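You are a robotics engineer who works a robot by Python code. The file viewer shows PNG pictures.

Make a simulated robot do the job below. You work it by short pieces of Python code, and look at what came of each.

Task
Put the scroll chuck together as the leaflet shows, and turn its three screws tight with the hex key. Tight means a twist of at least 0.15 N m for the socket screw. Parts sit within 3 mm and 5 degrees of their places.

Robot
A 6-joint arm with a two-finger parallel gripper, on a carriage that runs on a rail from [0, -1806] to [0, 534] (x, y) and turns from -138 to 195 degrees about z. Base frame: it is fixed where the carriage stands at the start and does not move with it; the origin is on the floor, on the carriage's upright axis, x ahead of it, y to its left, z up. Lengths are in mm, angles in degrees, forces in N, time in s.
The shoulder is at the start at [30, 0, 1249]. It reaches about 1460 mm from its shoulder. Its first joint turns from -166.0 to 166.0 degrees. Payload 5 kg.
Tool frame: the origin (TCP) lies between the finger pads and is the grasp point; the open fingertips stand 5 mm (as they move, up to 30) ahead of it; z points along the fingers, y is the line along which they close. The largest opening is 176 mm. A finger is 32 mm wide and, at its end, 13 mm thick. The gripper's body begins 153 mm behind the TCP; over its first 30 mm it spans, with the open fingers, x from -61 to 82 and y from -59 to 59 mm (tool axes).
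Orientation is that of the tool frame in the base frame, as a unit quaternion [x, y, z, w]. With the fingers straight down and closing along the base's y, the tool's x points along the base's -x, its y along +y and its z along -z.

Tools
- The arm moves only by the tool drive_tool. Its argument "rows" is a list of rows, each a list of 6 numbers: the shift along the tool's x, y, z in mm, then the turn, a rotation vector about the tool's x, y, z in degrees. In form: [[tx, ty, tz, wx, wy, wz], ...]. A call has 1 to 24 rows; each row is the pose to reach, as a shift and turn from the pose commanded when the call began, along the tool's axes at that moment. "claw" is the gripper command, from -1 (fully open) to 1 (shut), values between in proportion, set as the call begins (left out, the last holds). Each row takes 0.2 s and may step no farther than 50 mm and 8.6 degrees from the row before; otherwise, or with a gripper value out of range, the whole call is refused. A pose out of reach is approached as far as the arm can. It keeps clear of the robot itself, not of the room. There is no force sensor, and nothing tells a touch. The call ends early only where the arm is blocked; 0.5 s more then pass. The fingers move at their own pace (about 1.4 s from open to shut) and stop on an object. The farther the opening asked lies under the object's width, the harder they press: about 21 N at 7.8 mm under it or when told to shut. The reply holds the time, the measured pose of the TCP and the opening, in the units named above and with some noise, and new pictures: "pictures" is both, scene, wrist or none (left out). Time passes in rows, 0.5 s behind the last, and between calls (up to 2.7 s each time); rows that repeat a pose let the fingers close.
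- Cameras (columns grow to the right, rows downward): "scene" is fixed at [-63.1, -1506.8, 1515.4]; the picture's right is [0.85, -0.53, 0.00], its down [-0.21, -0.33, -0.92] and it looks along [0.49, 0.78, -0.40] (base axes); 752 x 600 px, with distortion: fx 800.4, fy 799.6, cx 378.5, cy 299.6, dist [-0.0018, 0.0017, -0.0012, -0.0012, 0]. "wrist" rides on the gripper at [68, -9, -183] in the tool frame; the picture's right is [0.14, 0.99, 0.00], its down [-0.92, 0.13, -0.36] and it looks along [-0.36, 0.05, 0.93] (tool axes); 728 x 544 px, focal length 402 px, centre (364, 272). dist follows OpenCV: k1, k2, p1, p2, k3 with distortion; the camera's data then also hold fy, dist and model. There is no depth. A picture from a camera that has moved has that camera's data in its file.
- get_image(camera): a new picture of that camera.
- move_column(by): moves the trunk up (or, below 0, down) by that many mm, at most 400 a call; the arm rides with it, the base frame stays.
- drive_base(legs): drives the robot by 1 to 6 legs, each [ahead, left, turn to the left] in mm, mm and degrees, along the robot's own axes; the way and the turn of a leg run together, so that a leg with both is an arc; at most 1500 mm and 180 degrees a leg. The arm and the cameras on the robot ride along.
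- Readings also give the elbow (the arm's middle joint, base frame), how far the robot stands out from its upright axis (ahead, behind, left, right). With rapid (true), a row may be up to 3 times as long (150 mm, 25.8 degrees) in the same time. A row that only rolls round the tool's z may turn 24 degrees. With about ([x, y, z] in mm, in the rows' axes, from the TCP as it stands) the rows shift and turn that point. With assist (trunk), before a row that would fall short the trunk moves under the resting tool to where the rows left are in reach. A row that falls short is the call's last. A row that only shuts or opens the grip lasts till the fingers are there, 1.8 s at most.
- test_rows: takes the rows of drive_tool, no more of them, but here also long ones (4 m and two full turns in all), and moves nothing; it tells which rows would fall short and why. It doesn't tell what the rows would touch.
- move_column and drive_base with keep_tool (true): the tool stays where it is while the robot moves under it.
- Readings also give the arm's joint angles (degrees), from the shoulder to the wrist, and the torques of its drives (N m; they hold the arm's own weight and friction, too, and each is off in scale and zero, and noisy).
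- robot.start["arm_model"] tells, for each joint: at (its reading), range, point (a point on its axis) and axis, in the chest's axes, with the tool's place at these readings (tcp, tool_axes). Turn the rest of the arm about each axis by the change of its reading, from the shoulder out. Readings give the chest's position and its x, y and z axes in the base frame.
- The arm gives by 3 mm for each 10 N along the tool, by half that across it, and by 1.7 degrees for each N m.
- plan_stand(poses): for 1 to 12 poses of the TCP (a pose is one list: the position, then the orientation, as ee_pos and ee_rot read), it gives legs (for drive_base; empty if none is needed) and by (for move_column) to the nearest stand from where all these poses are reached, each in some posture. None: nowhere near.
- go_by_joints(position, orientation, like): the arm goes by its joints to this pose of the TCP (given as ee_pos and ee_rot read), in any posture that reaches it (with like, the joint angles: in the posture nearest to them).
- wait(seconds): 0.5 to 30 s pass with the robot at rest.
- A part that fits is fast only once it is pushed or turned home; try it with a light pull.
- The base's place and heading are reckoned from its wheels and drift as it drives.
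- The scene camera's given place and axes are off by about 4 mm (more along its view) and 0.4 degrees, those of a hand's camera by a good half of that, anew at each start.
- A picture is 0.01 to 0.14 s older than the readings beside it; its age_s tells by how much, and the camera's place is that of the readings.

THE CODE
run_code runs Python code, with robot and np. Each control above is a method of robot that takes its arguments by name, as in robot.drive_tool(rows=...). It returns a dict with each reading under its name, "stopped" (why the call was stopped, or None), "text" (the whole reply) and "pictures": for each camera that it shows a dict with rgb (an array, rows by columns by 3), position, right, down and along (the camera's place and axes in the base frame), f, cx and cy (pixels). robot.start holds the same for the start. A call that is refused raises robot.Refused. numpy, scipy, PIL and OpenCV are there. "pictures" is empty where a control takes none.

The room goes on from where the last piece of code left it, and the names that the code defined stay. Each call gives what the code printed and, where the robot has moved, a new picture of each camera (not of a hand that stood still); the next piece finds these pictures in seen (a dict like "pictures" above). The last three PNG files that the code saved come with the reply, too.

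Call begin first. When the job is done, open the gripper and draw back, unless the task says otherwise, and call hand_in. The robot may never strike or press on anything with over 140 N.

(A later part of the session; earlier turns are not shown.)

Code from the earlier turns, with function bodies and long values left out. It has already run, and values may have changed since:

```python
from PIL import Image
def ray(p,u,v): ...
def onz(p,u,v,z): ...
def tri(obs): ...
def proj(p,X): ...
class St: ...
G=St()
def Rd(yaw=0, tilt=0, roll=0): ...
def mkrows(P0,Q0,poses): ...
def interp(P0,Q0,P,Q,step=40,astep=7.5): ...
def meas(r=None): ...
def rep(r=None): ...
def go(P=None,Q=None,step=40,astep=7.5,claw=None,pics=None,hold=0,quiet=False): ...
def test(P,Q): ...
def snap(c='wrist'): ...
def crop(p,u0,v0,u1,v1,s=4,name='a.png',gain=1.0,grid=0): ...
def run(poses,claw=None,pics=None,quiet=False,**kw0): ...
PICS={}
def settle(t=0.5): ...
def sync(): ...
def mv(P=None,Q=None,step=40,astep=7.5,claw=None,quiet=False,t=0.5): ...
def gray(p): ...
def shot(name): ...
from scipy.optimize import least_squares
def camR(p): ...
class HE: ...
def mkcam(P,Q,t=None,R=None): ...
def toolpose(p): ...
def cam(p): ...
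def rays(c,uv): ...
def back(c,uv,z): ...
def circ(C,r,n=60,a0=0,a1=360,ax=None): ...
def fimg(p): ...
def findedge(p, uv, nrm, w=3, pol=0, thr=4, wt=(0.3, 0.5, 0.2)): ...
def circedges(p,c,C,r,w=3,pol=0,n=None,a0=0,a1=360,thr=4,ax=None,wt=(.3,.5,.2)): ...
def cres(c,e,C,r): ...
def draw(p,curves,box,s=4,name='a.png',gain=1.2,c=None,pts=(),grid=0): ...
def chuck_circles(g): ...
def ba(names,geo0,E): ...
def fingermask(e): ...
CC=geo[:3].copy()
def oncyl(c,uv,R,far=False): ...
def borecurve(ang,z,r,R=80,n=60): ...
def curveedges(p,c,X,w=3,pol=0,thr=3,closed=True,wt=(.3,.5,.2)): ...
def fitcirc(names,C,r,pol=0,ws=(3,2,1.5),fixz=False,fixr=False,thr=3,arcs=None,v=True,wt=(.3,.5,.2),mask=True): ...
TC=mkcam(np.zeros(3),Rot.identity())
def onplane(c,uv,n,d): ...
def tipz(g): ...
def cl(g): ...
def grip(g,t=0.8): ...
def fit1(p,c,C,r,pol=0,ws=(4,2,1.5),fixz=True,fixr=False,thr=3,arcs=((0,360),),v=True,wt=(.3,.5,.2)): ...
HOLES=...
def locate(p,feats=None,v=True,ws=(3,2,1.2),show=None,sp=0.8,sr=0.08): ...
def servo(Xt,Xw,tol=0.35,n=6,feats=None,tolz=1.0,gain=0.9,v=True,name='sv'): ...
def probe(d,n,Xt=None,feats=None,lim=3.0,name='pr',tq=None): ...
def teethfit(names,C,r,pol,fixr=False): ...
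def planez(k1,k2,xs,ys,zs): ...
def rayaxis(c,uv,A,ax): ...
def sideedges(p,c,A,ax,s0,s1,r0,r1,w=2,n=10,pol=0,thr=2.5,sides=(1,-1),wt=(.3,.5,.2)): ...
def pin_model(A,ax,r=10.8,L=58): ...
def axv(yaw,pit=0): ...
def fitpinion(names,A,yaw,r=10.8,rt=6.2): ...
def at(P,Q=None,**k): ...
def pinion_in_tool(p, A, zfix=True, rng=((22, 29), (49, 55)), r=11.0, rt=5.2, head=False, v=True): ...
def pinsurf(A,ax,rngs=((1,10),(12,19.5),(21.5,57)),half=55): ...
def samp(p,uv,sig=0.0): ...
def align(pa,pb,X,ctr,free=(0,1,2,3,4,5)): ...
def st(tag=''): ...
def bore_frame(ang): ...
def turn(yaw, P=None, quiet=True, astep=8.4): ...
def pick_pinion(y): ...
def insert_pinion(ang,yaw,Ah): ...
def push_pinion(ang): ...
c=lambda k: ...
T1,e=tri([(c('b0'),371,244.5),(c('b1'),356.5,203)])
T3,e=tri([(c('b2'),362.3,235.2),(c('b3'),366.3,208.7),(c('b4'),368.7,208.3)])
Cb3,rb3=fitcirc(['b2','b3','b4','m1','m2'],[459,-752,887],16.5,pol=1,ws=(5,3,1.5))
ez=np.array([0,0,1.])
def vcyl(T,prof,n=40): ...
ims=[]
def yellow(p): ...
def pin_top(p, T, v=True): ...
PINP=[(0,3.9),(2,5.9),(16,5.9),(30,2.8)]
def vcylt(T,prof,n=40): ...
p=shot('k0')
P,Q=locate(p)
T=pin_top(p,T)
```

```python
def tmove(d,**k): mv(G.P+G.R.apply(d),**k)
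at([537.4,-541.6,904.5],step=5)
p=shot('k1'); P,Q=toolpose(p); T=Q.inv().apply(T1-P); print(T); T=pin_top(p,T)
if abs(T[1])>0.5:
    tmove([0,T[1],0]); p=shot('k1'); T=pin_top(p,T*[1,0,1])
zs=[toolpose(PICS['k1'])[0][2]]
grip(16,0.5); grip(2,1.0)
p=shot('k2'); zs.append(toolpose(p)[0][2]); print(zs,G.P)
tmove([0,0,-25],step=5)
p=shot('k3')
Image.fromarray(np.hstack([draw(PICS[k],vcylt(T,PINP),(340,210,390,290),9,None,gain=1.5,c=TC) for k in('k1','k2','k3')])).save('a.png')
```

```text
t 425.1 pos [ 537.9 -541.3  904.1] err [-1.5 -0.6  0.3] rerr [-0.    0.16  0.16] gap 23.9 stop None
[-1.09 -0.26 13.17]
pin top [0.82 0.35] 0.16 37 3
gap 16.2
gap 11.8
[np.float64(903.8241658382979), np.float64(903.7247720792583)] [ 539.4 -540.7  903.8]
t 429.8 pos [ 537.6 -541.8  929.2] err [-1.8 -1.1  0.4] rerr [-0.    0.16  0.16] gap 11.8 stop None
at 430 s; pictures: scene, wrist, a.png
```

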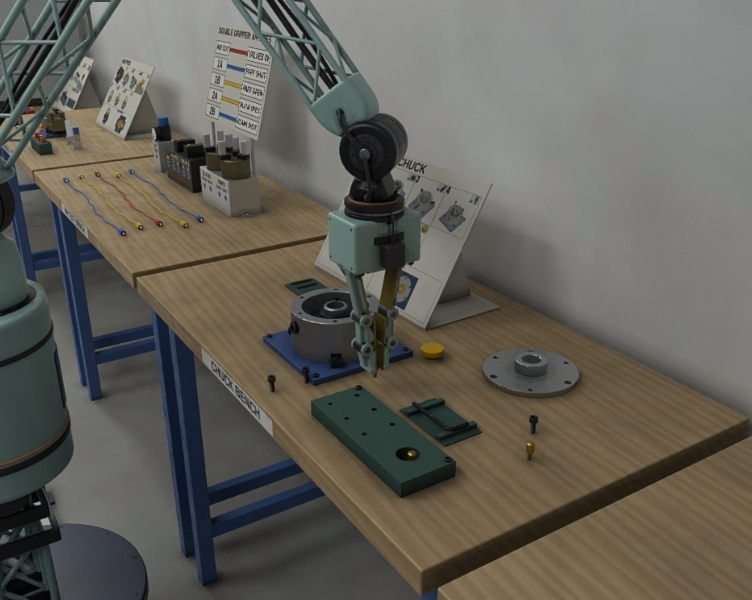

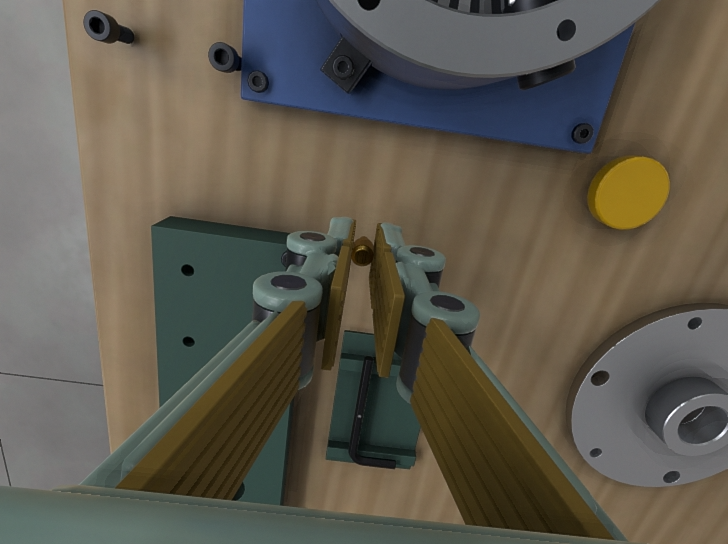

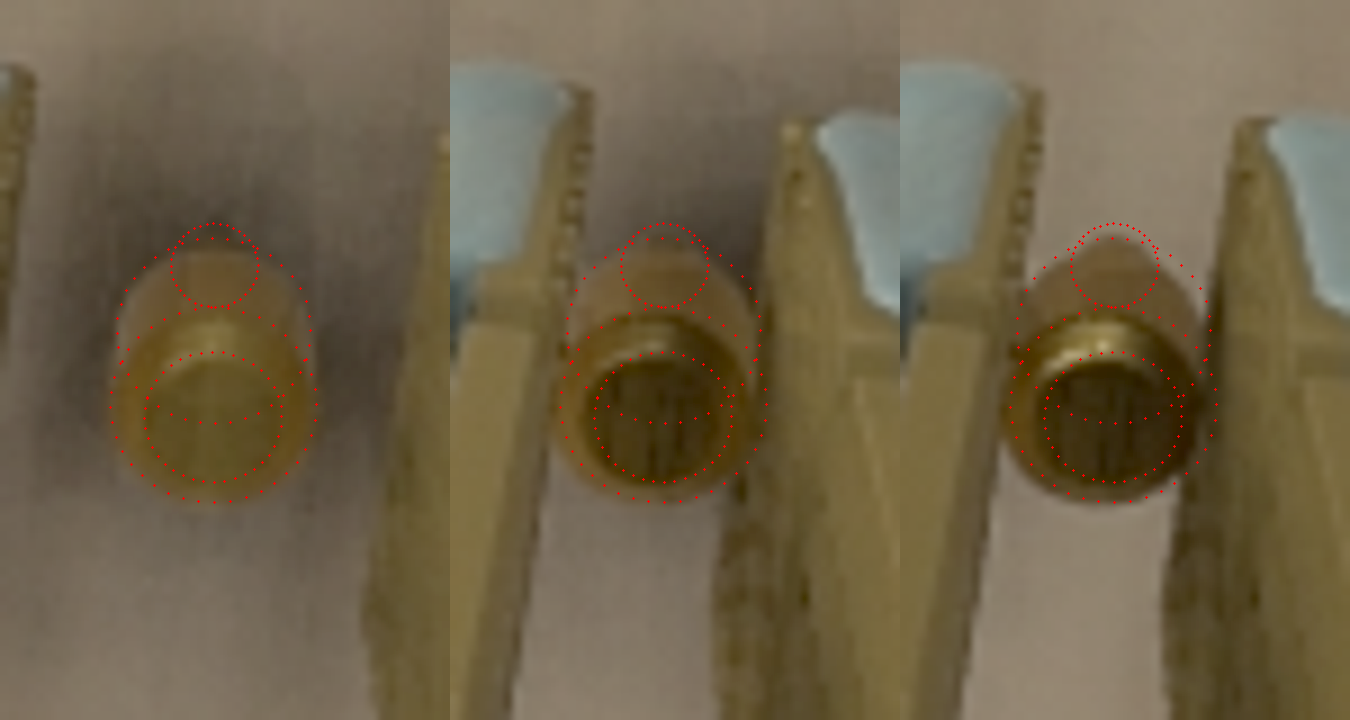

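```python
def hole(ang): return CC+69.92*np.array([np.cos(np.radians(ang)),np.sin(np.radians(ang)),0])
def pin_top(p,T,v=True,r=5.9):
    x=np.array(T[:2],float)
    for w in (3,2,1.5):
        Tt=np.array([x[0],x[1],T[2]])
        e1=circedges(p,TC,Tt+[0,0,2],r,w=w,a0=125,a1=235,n=30,thr=4)
        e2=circedges(p,TC,Tt+[0,0,2],r,w=min(w,1.5),a0=-60,a1=60,n=30,thr=3)
        e3=circedges(p,TC,Tt,3.9,w=min(w,1.5),n=40,thr=3)
        f=lambda x:np.r_[cres(TC,e1,[x[0],x[1],T[2]+2],r),cres(TC,e2,[x[0],x[1],T[2]+2],r),cres(TC,e3,[x[0],x[1],T[2]],x[2])]
        s=least_squares(f,np.r_[x,3.9],loss='cauchy',f_scale=.3); x=s.x[:2]
    if v: print('pin top',s.x,np.median(np.abs(s.fun)).round(2),len(e1),len(e2),len(e3))
    return np.array([x[0],x[1],T[2]])
T=np.array([0.6,0,13.1]); Hh=hole(-60)
mv([G.P[0],G.P[1],1010],quiet=True)
turn(-60,[Hh[0],Hh[1],1010])
at(Hh+[0,0,43.1+4],step=8)
servo(T+[0,0,30],Hh+[0,0,3],tol=0.6,n=3)
p=PICS['sv']; T=pin_top(p,T)
a=draw(p,vcylt(T,PINP)+[p['Qf'].inv().apply(circ(Hh,3.17)-p['Pf'])],(340,215,390,275),12,None,gain=1.3,c=TC)
b=crop(p,340,215,390,275,12,None,gain=1.3)
Image.fromarray(np.hstack([a,b])).save('a.png')
```

```text
t 434.5 pos [ 596.6 -435.5  995.4] err [-0.05  0.12  0.67] rerr [-0.1   0.06 -0.  ] gap 11.8 stop None
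servo 0 err [-0.23 -0.8  -1.16] rerr [-0.01  0.03 -0.03] cmd [ 596.65 -435.62  994.73]
servo 1 err [ 0.34  0.06 -0.05] rerr [ 0.06 -0.02 -0.04] cmd [ 596.44 -436.33  993.69]
pin top [ 0.33 -0.32  3.87] 0.3 19 26 35
at 436 s; pictures: scene, wrist, a.png
```

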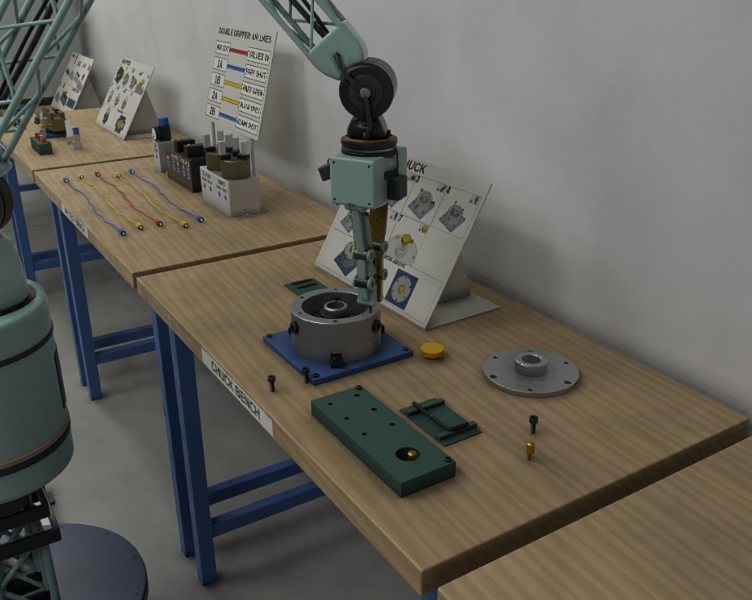

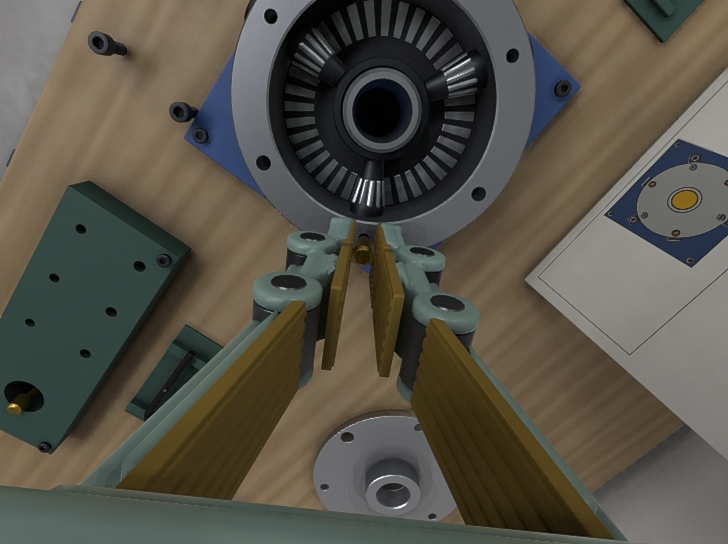

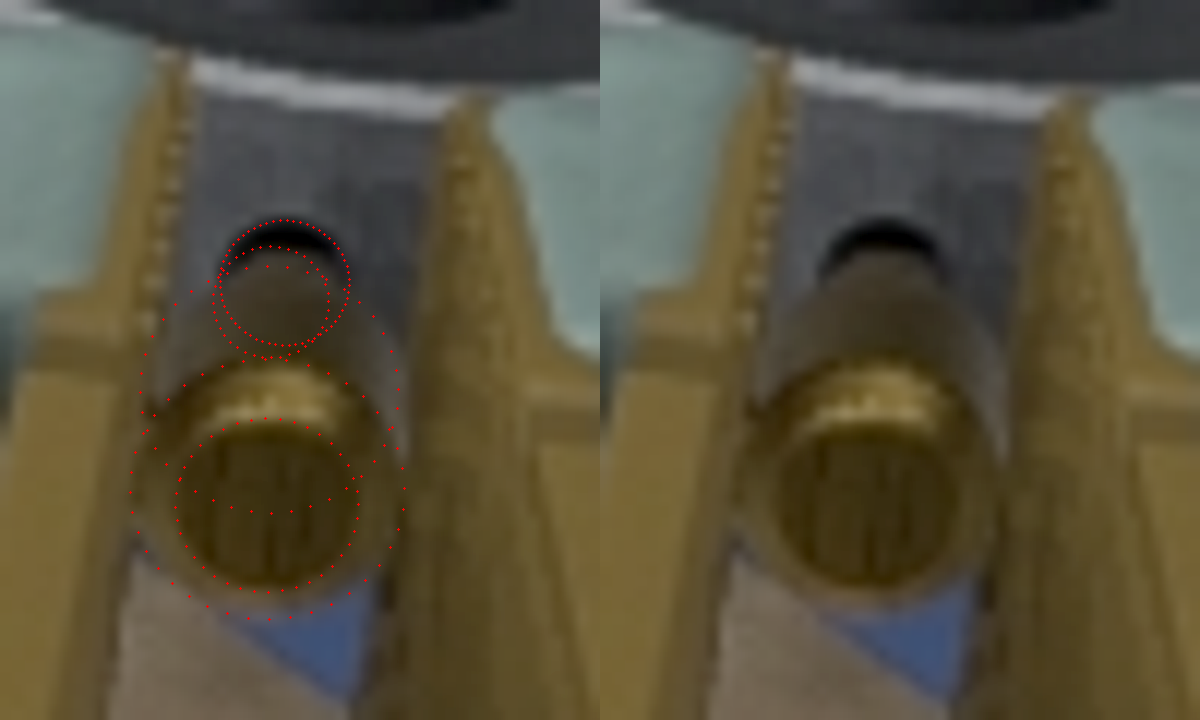

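```python
Xt=np.array([0.45,-0.05,43.1])
e=servo(Xt,Hh+[0,0,1.2],tol=0.25,tolz=0.7,n=10,gain=0.8)
probe([0,0,-1.5],5,Xt,lim=1.8)
print(Hh)
```

```text
servo 0 err [ 0.31  0.22 -1.86] rerr [ 0.06 -0.02 -0.04] cmd [ 596.44 -436.33  993.69]
servo 1 err [ 0.09 -0.19 -0.42] rerr [ 0.06 -0.01 -0.05] cmd [ 596.69 -436.16  992.2 ]
0 X [ 594.54 -436.3   948.39] lag 0.78 rerr [ 0.08 -0.01 -0.04] tq [ -0.97 -56.66 -19.57   0.36   0.11  -0.42] 11.8
1 X [ 594.52 -436.33  947.4 ] lag 1.3 rerr [ 0.08 -0.03 -0.05] tq [  0.4  -56.95 -19.56   0.28   0.24  -0.41] 11.8
2 X [ 594.53 -436.31  945.44] lag 0.84 rerr [ 0.03  0.01 -0.04] tq [ -1.15 -55.9  -20.19   0.34   0.1   -0.43] 11.8
3 X [ 594.5  -436.31  943.9 ] lag 0.8 rerr [ 0.04  0.02 -0.03] tq [ -1.33 -55.35 -20.2    0.35   0.13  -0.49] 11.8
4 X [ 594.48 -436.32  942.4 ] lag 0.8 rerr [ 0.02 -0.01 -0.04] tq [ -0.12 -57.01 -19.63   0.39   0.28  -0.43] 11.8
[ 594.65 -436.52  948.33]
at 442 s; pictures: scene, wrist
```

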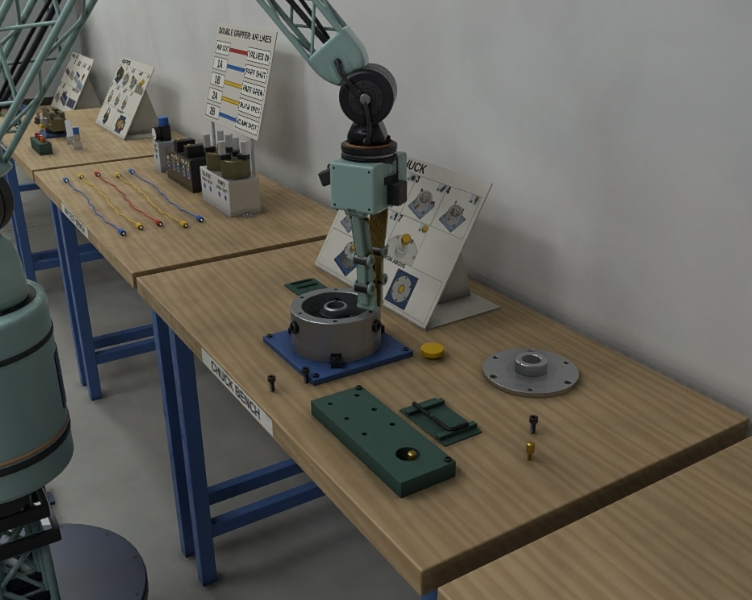

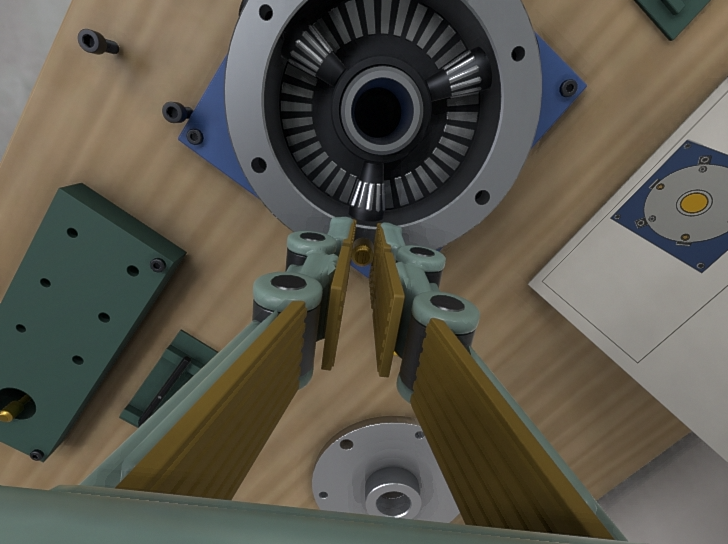

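```python
probe([0,0,-1.6],8,Xt,lim=2.2)
p=PICS['pr']; pin_top(p,T)
```

```text
0 X [ 594.4  -436.34  940.87] lag 0.87 rerr [ 0.08  0.03 -0.05] tq [  0.02 -56.98 -20.31   0.47   0.17  -0.46] 11.8
1 X [ 594.42 -436.37  939.41] lag 1.01 rerr [ 0.03 -0.02 -0.05] tq [ -1.24 -57.44 -20.16   0.4    0.18  -0.28] 11.8
2 X [ 594.4  -436.33  937.38] lag 0.57 rerr [ 0.05 -0.02 -0.03] tq [  0.1  -57.54 -19.57   0.36   0.28  -0.39] 11.8
3 X [ 594.36 -436.35  935.91] lag 0.71 rerr [ 0.03 -0.01 -0.05] tq [ -0.15 -56.89 -19.62   0.25   0.17  -0.5 ] 11.8
4 X [ 594.4  -436.32  934.57] lag 0.97 rerr [ 0.08  0.05 -0.05] tq [ -0.03 -54.63 -18.71   0.33   0.49  -0.44] 11.8
5 X [ 594.4  -436.32  934.56] lag 2.55 rerr [ 0.07  0.06 -0.04] tq [  0.14 -52.44 -17.93   0.44   0.24  -0.4 ] 11.8
6 X [ 594.44 -436.31  934.48] lag 4.08 rerr [ 0.06  0.05 -0.04] tq [  0.38 -49.88 -14.99   0.38  -0.29  -0.38] 11.8
contact
pin top [ 0.21 -0.09  3.91] 0.34 23 27 33
at 448 s; pictures: scene, wrist
```

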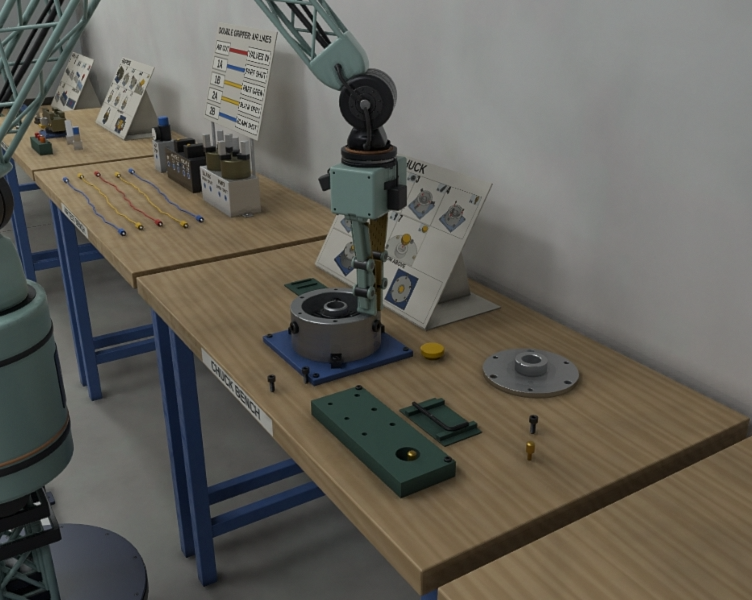

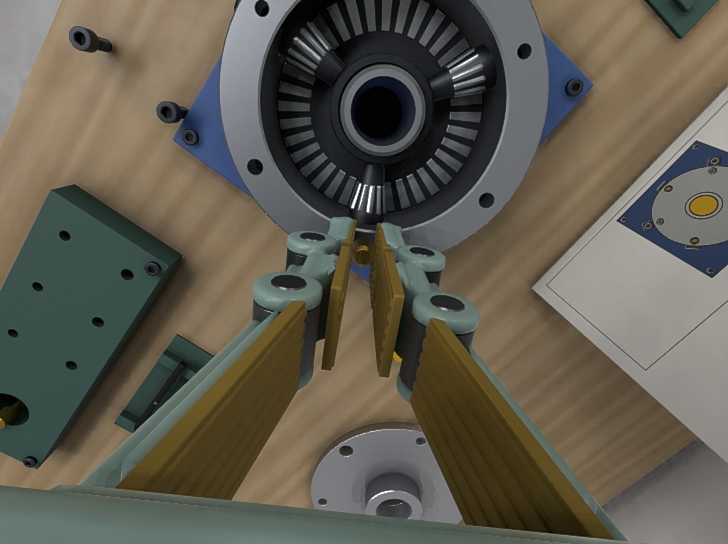

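```python
mv(G.P+[0,0,3.5],quiet=True); grip(24); mv(G.P+[0,0,50],step=10,quiet=True)
p=shot('k4'); locate(p)
T2,e=tri([(c('m3'),1038.5-728,729.5-544),(c('m1'),931-728,383)]); print(T2,e)
T2=back(c('m3'),(1038.5-728,729.5-544),890.6)[0]; print(T2)
turn(0,[T2[0],T2[1],1020]); at([T2[0],T2[1],926],step=20)
p=shot('k0'); P,Q=toolpose(p); T=Q.inv().apply(T2-P); print(T)
T=pin_top(p,T)
a=draw(p,vcylt(T,PINP),(335,200,395,280),8,None,gain=1.3,c=TC)
u,v=proj(c('k4'),Hh+[0,0,8]); b=draw(PICS['k4'],vcyl(Hh+[0,0,16],PINP[:3]),(round(u)-30,round(v)-40,round(u)+30,round(v)+40),8,None,gain=1.3)
Image.fromarray(np.hstack([a,b])).save('a.png')
```

```text
gap 23.9
loc [ 593.95 -436.32 1027.12] d [-0.02  0.15 -0.14  0.   -0.   -0.01] sd [0.13 0.12 0.15] n 4 mad 0.05 vs cmd [-2.74 -0.16  0.12] [ 0.08 -0.01 -0.04]
[ 616.16 -825.82  885.3 ] [0.25, 0.25]
[ 615.12 -825.49  890.6 ]
t 457.5 pos [ 615.2 -825.1  924.9] err [-1.92 -0.51 -0.4 ] rerr [ 0.23 -0.34  0.  ] gap 24.0 stop None
[ 0.27 -0.94 34.84]
pin top [-1.32 -1.57  3.98] 0.3 30 16 31
at 457 s; pictures: scene, wrist, a.png
```

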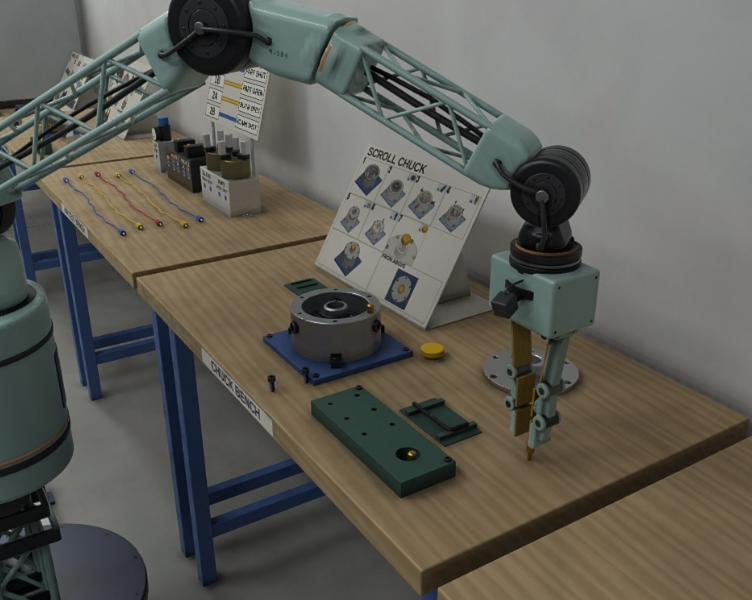

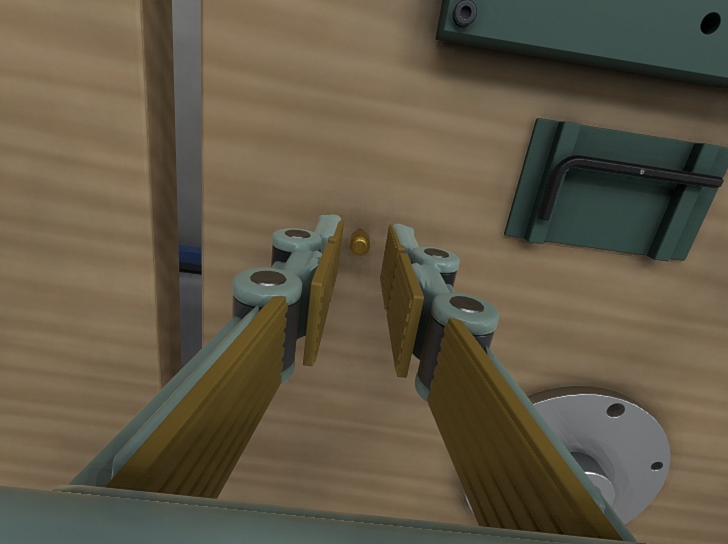

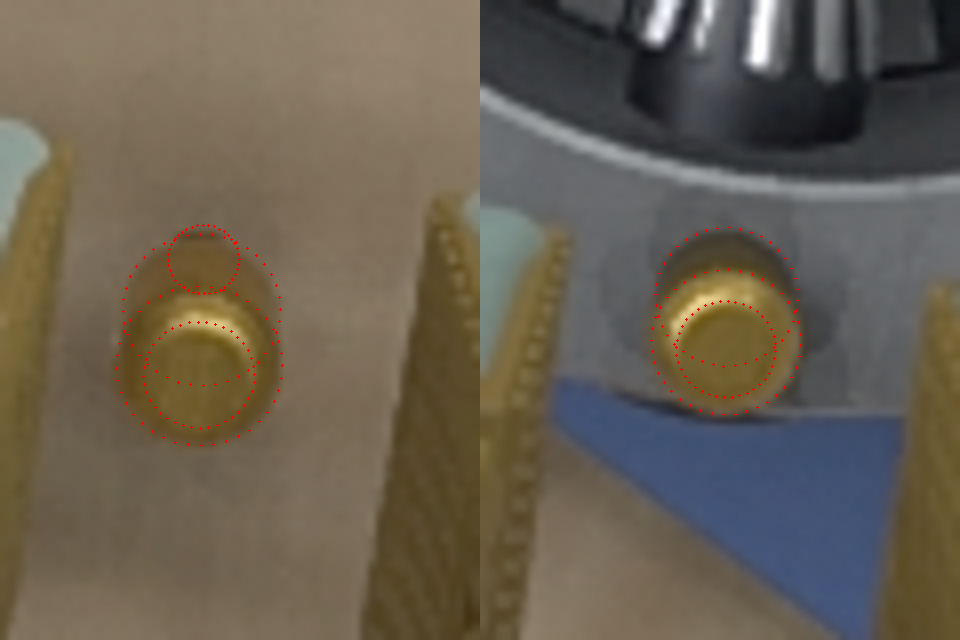

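```python
def pick_pin(T,ztop,depth=13.3,tol=0.45):
    # T: present top of the pin in the tool frame
    tmove([T[0]-0.5,T[1],0],quiet=True)
    mv([G.P[0],G.P[1],ztop+depth-G.off[2]+0.6],step=5,quiet=True)
    T=np.array([0.5,0,depth])
    for i in range(5):
        p=shot('k1'); P,Q=toolpose(p); T[2]=(P[2]+(G.P[2]+0.2))/2-ztop
        T=pin_top(p,T)
        if abs(T[1])<tol or i==4: break
        tmove([0,T[1]*0.8,0],quiet=True); T[1]*=0.3
    grip(16,0.5); grip(2,1.0)
    p=shot('k2'); P,Q=toolpose(p); ax=Q.inv().apply([0,0,-1.]); print('z',P[2],G.P[2],'axis',ax*30)
    tmove([0,0,-28],step=5,quiet=True)
    p=shot('k3'); T=pin_top(p,T*[1,0,1])
    Image.fromarray(np.hstack([draw(PICS[k],vcylt(T,PINP),(340,210,390,290),8,None,gain=1.5,c=TC) for k in('k1','k2','k3')])).save('a.png')
    return T,ax
T,ax=pick_pin(T,890.6)
```

```text
pin top [0.77 0.27 3.8 ] 0.36 25 24 31
gap 16.2
gap 11.6
z 902.8430198905535 903.8 axis [ 0.11 -0.1  30.  ]
pin top [ 1.14 -0.19  4.12] 0.13 30 11 28
at 465 s; pictures: scene, wrist, a.png
```

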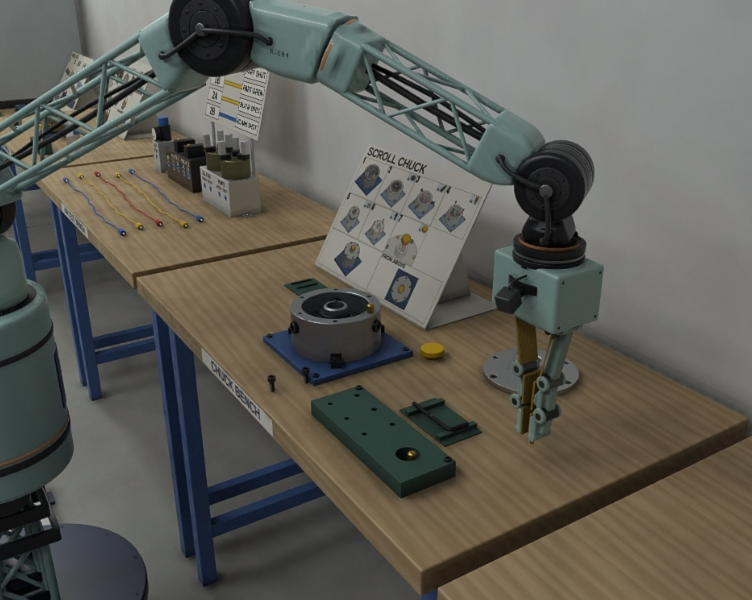

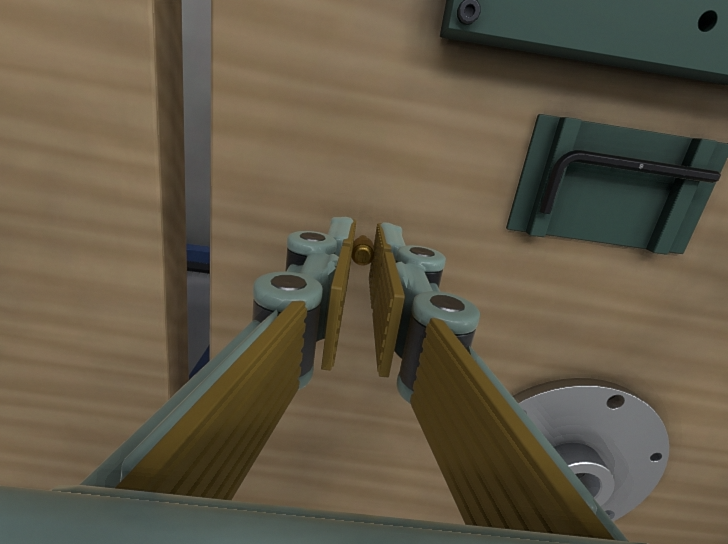

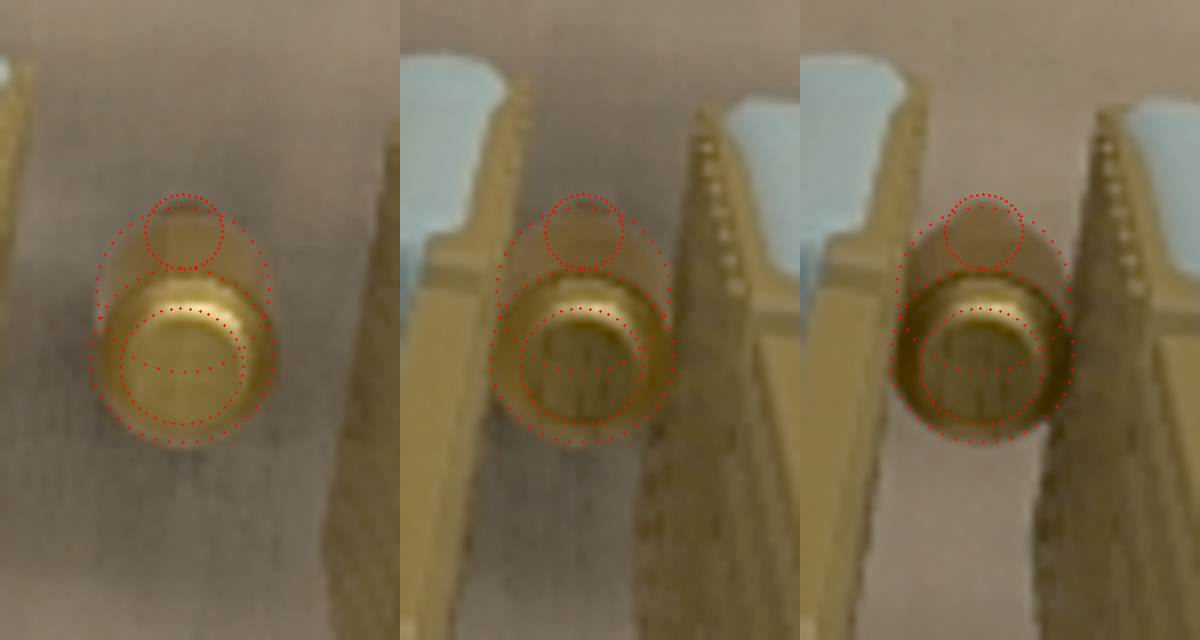

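```python
def place_pin(ang,yaw,T,ax,feats):
    Hh=hole(ang)
    mv([G.P[0],G.P[1],1030],quiet=True)
    turn(yaw,[Hh[0],Hh[1],1030])
    at(Hh+[0,0,T[2]+30+4],step=8,quiet=True)
    servo(T+[0,0,30],Hh+[0,0,3],tol=0.6,n=3,feats=feats)
    p=PICS['sv']; T=pin_top(p,T)
    Xt=np.array([T[0]+ax[0]*30,-0.1,T[2]+30])
    e=servo(Xt,Hh+[0,0,1.2],tol=0.25,tolz=0.7,n=12,gain=0.8,feats=feats)
    p=PICS['sv']
    a=draw(p,vcylt(T,PINP)+[p['Qf'].inv().apply(circ(Hh,3.17)-p['Pf'])],(340,215,390,275),10,None,gain=1.3,c=TC)
    Image.fromarray(np.hstack([a,crop(p,340,215,390,275,10,None,gain=1.3)])).save('a.png')
    probe([0,0,-1.5],13,Xt,lim=1.9,feats=feats); print(Hh)
    return T,Xt
def holes_but(*angs): return [h for k,h in enumerate(HOLES) if all((60*k-a)%360 for a in angs)]
T,Xt=place_pin(60,60,np.array([0.85,-0.1,12.8]),ax,holes_but(60,-60))
```

```text
servo 0 err [ 0.62  1.03 -0.36] rerr [-0.21  0.06 -0.07] cmd [ 596.65 -314.51  994.43]
servo 1 err [ 0.08  0.22 -0.33] rerr [-0.14  0.06 -0.05] cmd [ 597.21 -313.59  994.43]
pin top [ 1.14 -0.22  3.97] 0.22 27 18 23
servo 0 err [ 0.28  0.57 -2.14] rerr [-0.14  0.06 -0.05] cmd [ 597.21 -313.59  994.43]
servo 1 err [-0.25 -0.24 -1.06] rerr [-0.18  0.04 -0.08] cmd [ 597.44 -313.13  992.72]
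servo 2 err [-0.23 -0.22 -0.08] rerr [-0.17  0.03 -0.07] cmd [ 597.23 -313.33  991.87]
servo 3 err [-0.23 -0.21 -0.07] rerr [-0.17  0.03 -0.07] cmd [ 597.05 -313.5   991.87]
servo 4 err [0.3  0.65 0.02] rerr [-0.12  0.04 -0.08] cmd [ 596.87 -313.67  991.87]
servo 5 err [-0.28 -0.19  0.13] rerr [-0.19  0.01 -0.08] cmd [ 597.11 -313.15  991.87]
servo 6 err [-0.27 -0.19  0.1 ] rerr [-0.19  0.02 -0.08] cmd [ 596.88 -313.3   991.87]
servo 7 err [ 0.55 -0.7   0.12] rerr [-0.18  0.03 -0.08] cmd [ 596.66 -313.46  991.87]
servo 8 err [-0.26 -0.14 -0.73] rerr [-0.16  0.05 -0.07] cmd [ 597.1  -314.02  991.87]
servo 9 err [0.23 0.72 0.25] rerr [-0.17  0.05 -0.08] cmd [ 596.89 -314.13  991.29]
servo 10 err [0.23 0.74 0.24] rerr [-0.17  0.05 -0.08] cmd [ 597.08 -313.56  991.29]
servo 11 err [-0.33 -0.08  0.35] rerr [-0.16  0.03 -0.07] cmd [ 597.26 -312.97  991.29]
0 X [ 594.3  -314.94  947.94] lag 0.94 rerr [-0.19  0.07 -0.07] tq [ -1.17 -50.28 -18.     0.31   0.03  -0.44] 11.6
1 X [ 594.44 -315.29  946.97] lag 1.47 rerr [-0.2   0.07 -0.08] tq [ -1.23 -48.8  -17.18   0.44   0.57  -0.49] 11.6
2 X [ 594.38 -315.4   944.81] lag 0.81 rerr [-0.19  0.03 -0.08] tq [ -1.   -50.77 -18.31   0.47   0.42  -0.36] 11.6
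3 X [ 594.37 -315.43  942.7 ] lag 0.21 rerr [-0.21  0.05 -0.07] tq [ -0.47 -51.32 -18.17   0.26   0.13  -0.35] 11.6
4 X [ 594.35 -315.42  941.63] lag 0.63 rerr [-0.16  0.07 -0.07] tq [ -1.19 -51.6  -18.27   0.37   0.23  -0.26] 11.6
5 X [ 594.33 -315.45  940.08] lag 0.59 rerr [-0.15  0.07 -0.06] tq [ -0.17 -51.35 -17.81   0.45  -0.02  -0.37] 11.6
6 X [ 594.29 -315.44  938.64] lag 0.65 rerr [-0.14  0.06 -0.06] tq [ -0.83 -51.23 -17.55   0.29   0.14  -0.35] 11.6
7 X [ 594.28 -315.47  937.09] lag 0.59 rerr [-0.14  0.06 -0.08] tq [ -0.59 -52.02 -17.29   0.39   0.39  -0.42] 11.6
8 X [ 594.26 -315.49  936.04] lag 1.05 rerr [-0.16  0.11 -0.07] tq [ -0.03 -52.02 -17.38   0.36   0.33  -0.43] 11.6
9 X [ 594.28 -315.51  934.28] lag 0.79 rerr [-0.13  0.08 -0.06] tq [ -0.39 -50.54 -17.69   0.36   0.4   -0.4 ] 11.6
10 X [ 594.29 -315.5   934.23] lag 2.24 rerr [-0.12  0.07 -0.06] tq [ -0.71 -48.11 -15.75   0.34  -0.04  -0.52] 11.6
contact
[ 594.65 -315.41  948.33]
at 494 s; pictures: scene, wrist, a.png
```

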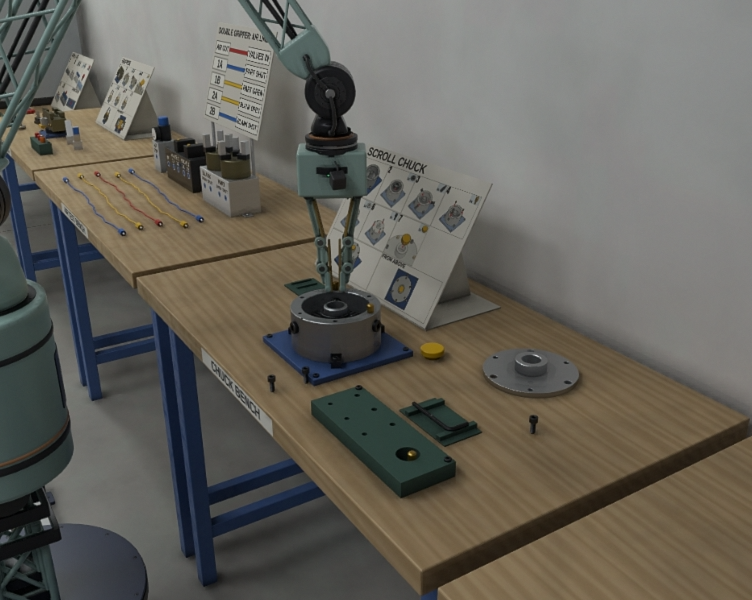

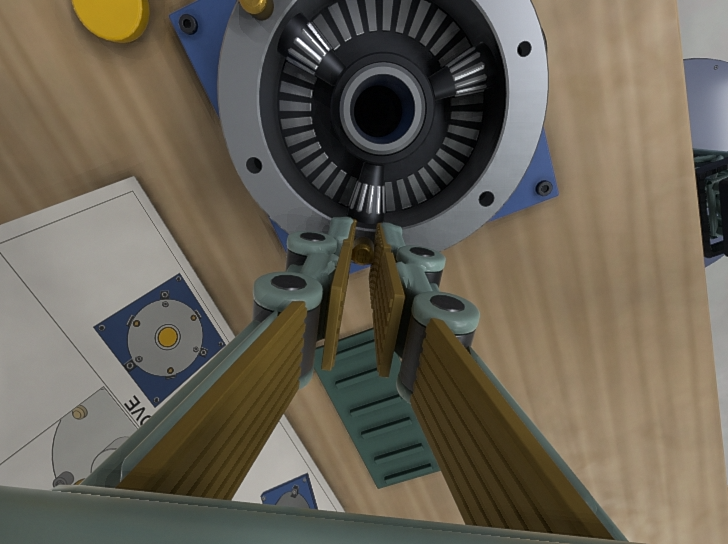

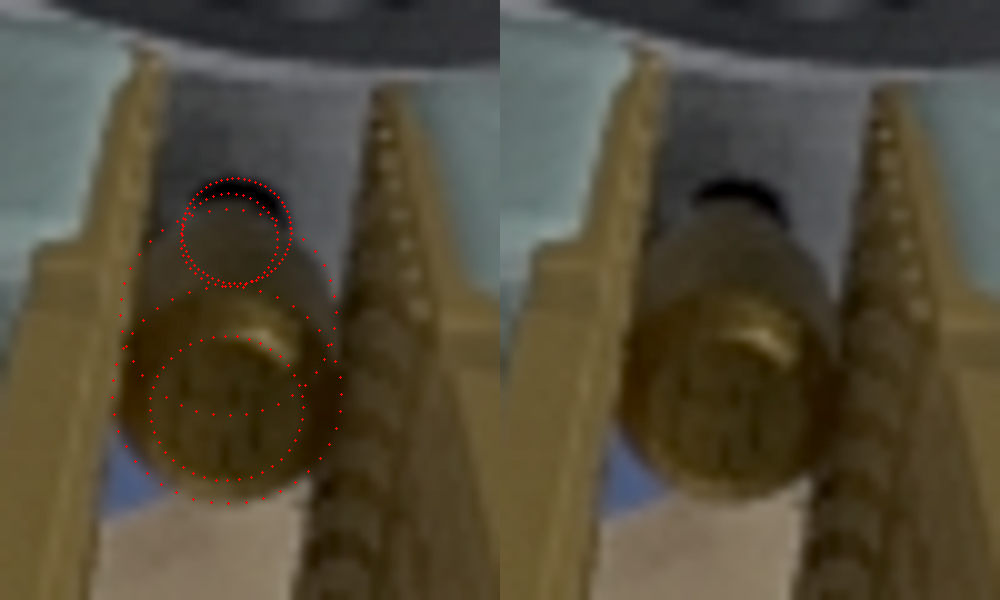

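```python
mv(G.P+[0,0,2],quiet=True); grip(24); mv(G.P+[0,0,50],step=10,quiet=True)
turn(-90,[T3[0],T3[1],1020]); mv(claw=cl(20),quiet=True); at([T3[0],T3[1],927],step=20)
p=shot('k0'); P,Q=toolpose(p); T=Q.inv().apply(T3-P); print(T)
T=pin_top(p,T)
tmove([T[0]-0.5,T[1],0],quiet=True)
mv([G.P[0],G.P[1],916],step=4,quiet=True)
def blockz(p):
    Cx,_=fit1(p,cam(p),Cb3,17,pol=1,fixz=True,v=False); return Cx
for z in (914.5,913.5,912.5,911.5):
    mv([G.P[0],G.P[1],z],quiet=True); p=st(z); P,Q=toolpose(p); T=pin_top(p,[0.5,0,P[2]-T3[2]])
draw(p,vcylt(T,PINP),(320,200,410,290),8,gain=1.5,c=TC);
```

```text
gap 24.2
t 506.2 pos [ 460.6 -760.6  926. ] err [-1.14 -0.34 -0.3 ] rerr [ 0.24 -0.08 -0.  ] gap 19.9 stop None
[-0.58 -0.19 33.44]
pin top [-0.8  -0.97  3.97] 0.18 30 25 26
914.5 P [ 459.34 -761.9   915.54] d [-1.44 -0.34  1.04] tq [ -0.47 -71.09 -22.54   0.39   0.15  -0.36] gap 19.9
pin top [0.49 0.21 3.98] 0.15 30 25 19
913.5 P [ 459.14 -763.02  914.83] d [-1.64 -1.46  1.33] tq [ -0.78 -72.38 -21.03   0.3    0.26  -0.4 ] gap 19.5
pin top [1.32 0.84 3.91] 0.14 30 27 21
912.5 P [ 459.21 -762.97  913.55] d [-1.56 -1.4   1.05] tq [ -0.94 -70.12 -19.59   0.53   0.52  -0.29] gap 19.9
pin top [0.97 0.31 3.91] 0.15 30 25 21
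911.5 P [ 459.2  -762.98  913.55] d [-1.57 -1.42  2.05] tq [ -1.63 -67.87 -19.14   0.5    0.33  -0.55] gap 19.9
pin top [0.94 0.34 3.91] 0.18 30 22 22
at 513 s; pictures: scene, wrist, a.png
```

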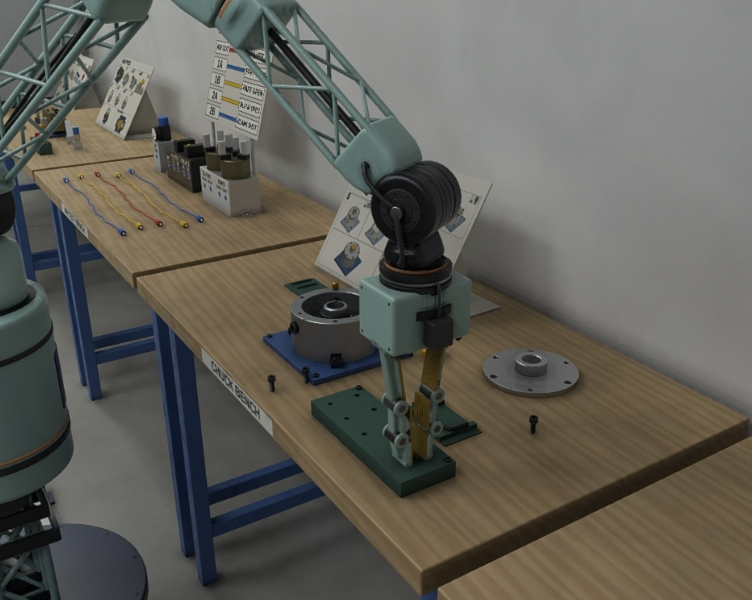

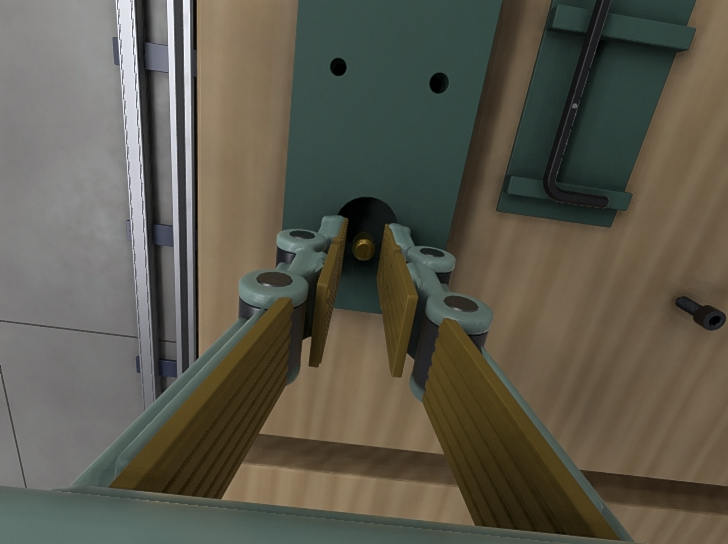

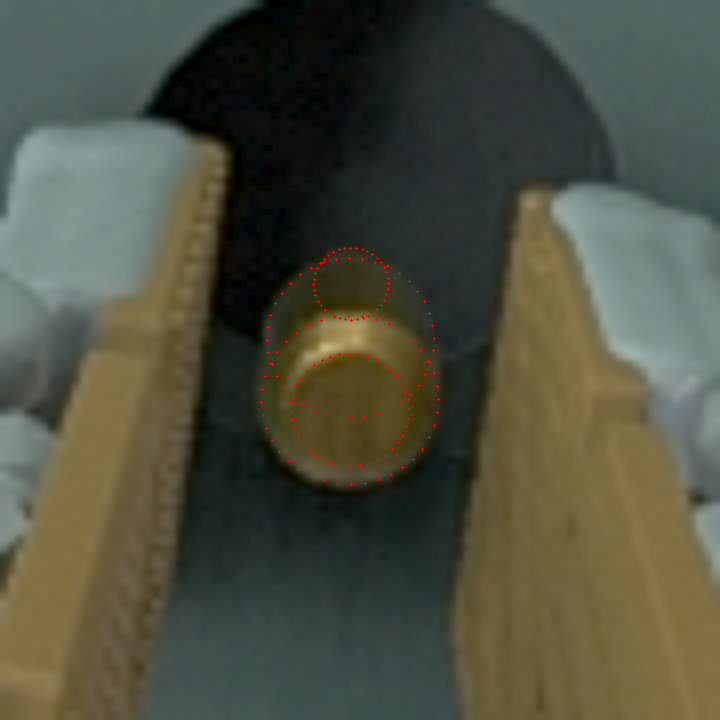

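```python
def tipz(g): return 31-86+np.sqrt(86**2-((g-54)/2)**2)
mv([G.P[0],G.P[1],912.8],quiet=True); p=st(); z1=toolpose(p)[0][2]; T=pin_top(p,[0.9,0,21.2]); PICS['k1']=p
grip(15,0.5); grip(2,1.0)
p=shot('k2'); P,Q=toolpose(p); ax=Q.inv().apply([0,0,-1.]); print('z',z1,P[2],'axis',ax*30)
tmove([0,0,-35],step=5,quiet=True)
p=shot('k3'); T=pin_top(p,T*[1,0,1])
Image.fromarray(np.hstack([draw(PICS[k],vcylt(T,PINP),(340,210,390,290),8,None,gain=1.5,c=TC) for k in('k1','k2','k3')])).save('a.png')
```

```text
P [ 459.22 -762.82  913.65] d [-1.55 -1.26  0.85] tq [ -0.41 -70.78 -21.81   0.42   0.11  -0.55] gap 19.9
pin top [0.77 0.38 3.92] 0.18 30 25 21
gap 15.0
gap 12.1
z 913.6479805413369 913.5980639442132 axis [-0.13 -0.06 30.  ]
pin top [ 0.89 -0.08  3.87] 0.17 24 23 32
at 519 s; pictures: scene, wrist, a.png
```

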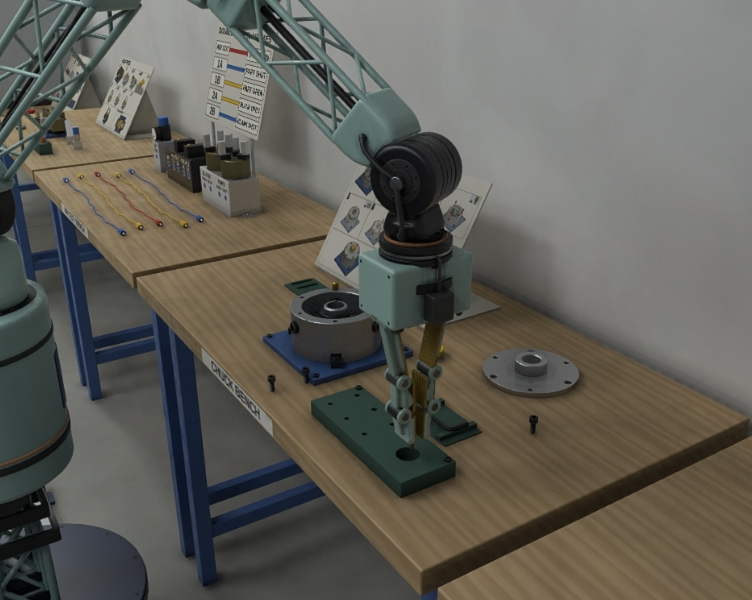

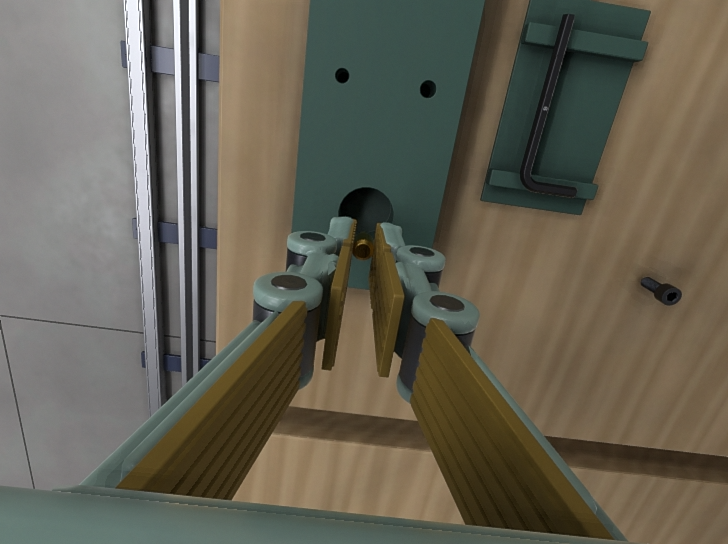

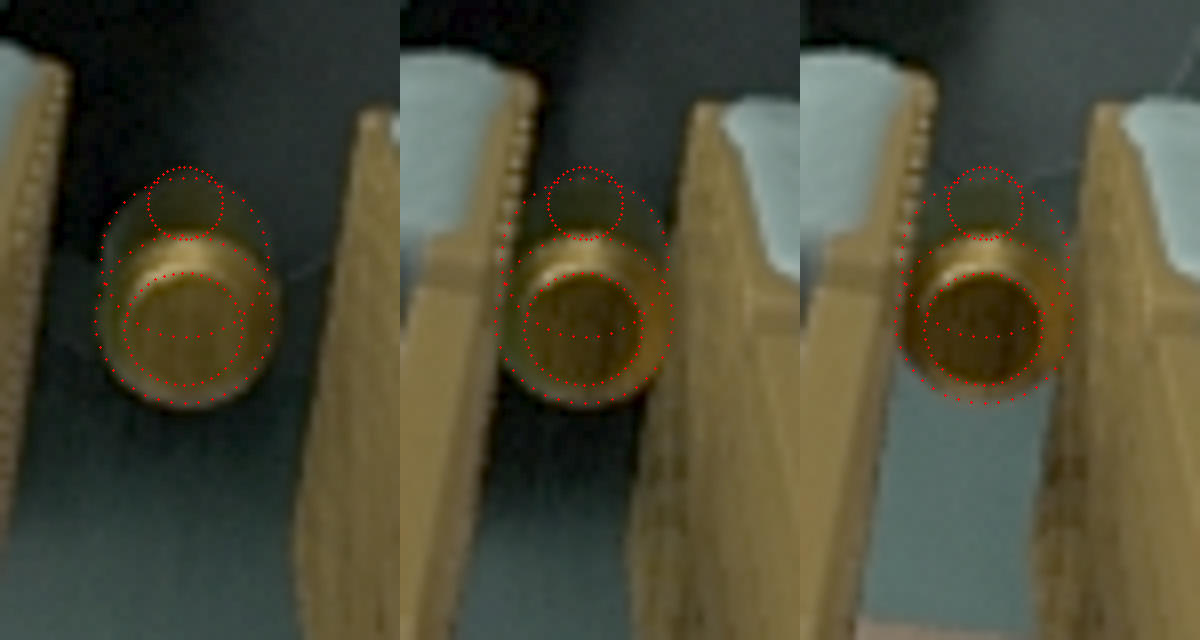

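```python
T,Xt=place_pin(180,-180,np.array([0.85,-0.1,21.2]),ax,holes_but(60,-60,180))
```

```text
servo 0 err [-1.47  0.77 -1.28] rerr [-0.04 -0.18  0.16] cmd [ 491.77 -375.07 1002.83]
servo 1 err [ 0.17 -0.25 -0.2 ] rerr [ 0.02 -0.15  0.16] cmd [ 490.44 -374.37 1001.68]
pin top [ 1.06 -0.17  4.12] 0.2 9 24 40
servo 0 err [ 0.09 -0.24 -2.  ] rerr [ 0.02 -0.15  0.16] cmd [ 490.44 -374.37 1001.68]
servo 1 err [-0.41 -1.19  0.04] rerr [-0.02 -0.15  0.18] cmd [ 490.52 -374.57 1000.07]
servo 2 err [ 0.13 -0.29  0.12] rerr [-0.01 -0.21  0.15] cmd [ 490.19 -375.52 1000.07]
servo 3 err [-0.03  0.43  0.12] rerr [-0.02 -0.19  0.17] cmd [ 490.3  -375.75 1000.07]
servo 4 err [-0.02  0.42  0.16] rerr [-0.02 -0.19  0.17] cmd [ 490.27 -375.41 1000.07]
servo 5 err [-0.03  0.43  0.1 ] rerr [-0.02 -0.19  0.17] cmd [ 490.26 -375.08 1000.07]
servo 6 err [-0.55 -0.43  0.24] rerr [-0.   -0.14  0.16] cmd [ 490.23 -374.74 1000.07]
servo 7 err [-0.01  0.42  0.22] rerr [-0.   -0.18  0.16] cmd [ 489.79 -375.08 1000.07]
servo 8 err [0.01 0.42 0.19] rerr [-0.   -0.18  0.15] cmd [ 489.79 -374.75 1000.07]
servo 9 err [ 0.34 -0.91 -0.76] rerr [-0.01 -0.19  0.15] cmd [ 489.8  -374.42 1000.07]
servo 10 err [0.05 0.41 0.31] rerr [ 0.02 -0.15  0.14] cmd [ 490.07 -375.15  999.47]
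servo 11 err [0.01 0.47 0.3 ] rerr [ 0.02 -0.15  0.15] cmd [ 490.11 -374.82  999.47]
0 X [ 489.74 -376.42  948.16] lag 1.39 rerr [ 0.   -0.18  0.16] tq [ -0.5  -45.99 -17.96   0.38   0.39  -0.35] 12.1
1 X [ 489.61 -376.35  946.53] lag 1.26 rerr [ 0.01 -0.2   0.15] tq [ -0.96 -45.85 -17.65   0.3   -0.1   -0.37] 12.1
2 X [ 489.85 -375.84  945.02] lag 1.25 rerr [-0.04 -0.12  0.15] tq [ -0.15 -46.65 -17.37   0.32   0.12  -0.47] 12.1
3 X [ 489.85 -375.82  942.89] lag 0.62 rerr [-0.01 -0.17  0.17] tq [ -1.07 -46.25 -16.92   0.28   0.06  -0.37] 12.1
4 X [ 489.86 -375.83  942.04] lag 1.27 rerr [ 0.01 -0.11  0.15] tq [  0.42 -46.85 -17.34   0.47   0.19  -0.41] 12.1
5 X [ 489.86 -375.84  940.31] lag 1.04 rerr [ 0.03 -0.15  0.16] tq [ -0.8  -45.99 -17.79   0.47   0.09  -0.49] 12.1
6 X [ 489.81 -375.83  938.87] lag 1.1 rerr [ 0.02 -0.17  0.16] tq [ -0.79 -46.09 -16.79   0.37   0.13  -0.46] 12.1
7 X [ 489.82 -375.86  937.29] lag 1.02 rerr [ 0.03 -0.14  0.15] tq [ -0.56 -47.34 -16.85   0.57   0.02  -0.42] 12.1
8 X [ 489.82 -375.86  936.25] lag 1.48 rerr [-0.02 -0.15  0.17] tq [ -0.59 -46.44 -17.7    0.26   0.32  -0.32] 12.1
9 X [ 489.79 -375.85  934.71] lag 1.44 rerr [-0.04 -0.16  0.16] tq [  0.05 -46.48 -17.36   0.31  -0.01  -0.45] 12.1
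10 X [ 489.78 -375.82  933.21] lag 1.44 rerr [ 0.   -0.17  0.15] tq [ -0.39 -46.55 -15.72   0.43  -0.02  -0.53] 12.1
11 X [ 489.79 -375.88  932.03] lag 1.76 rerr [-0.04 -0.17  0.17] tq [ -0.78 -44.97 -15.63   0.51   0.14  -0.62] 12.1
12 X [ 489.8  -375.88  932.01] lag 3.24 rerr [-0.03 -0.19  0.17] tq [ -0.3  -44.35 -16.39   0.37   0.07  -0.32] 12.1
contact
[ 489.77 -375.97  948.33]
at 549 s; pictures: scene, wrist, a.png
```

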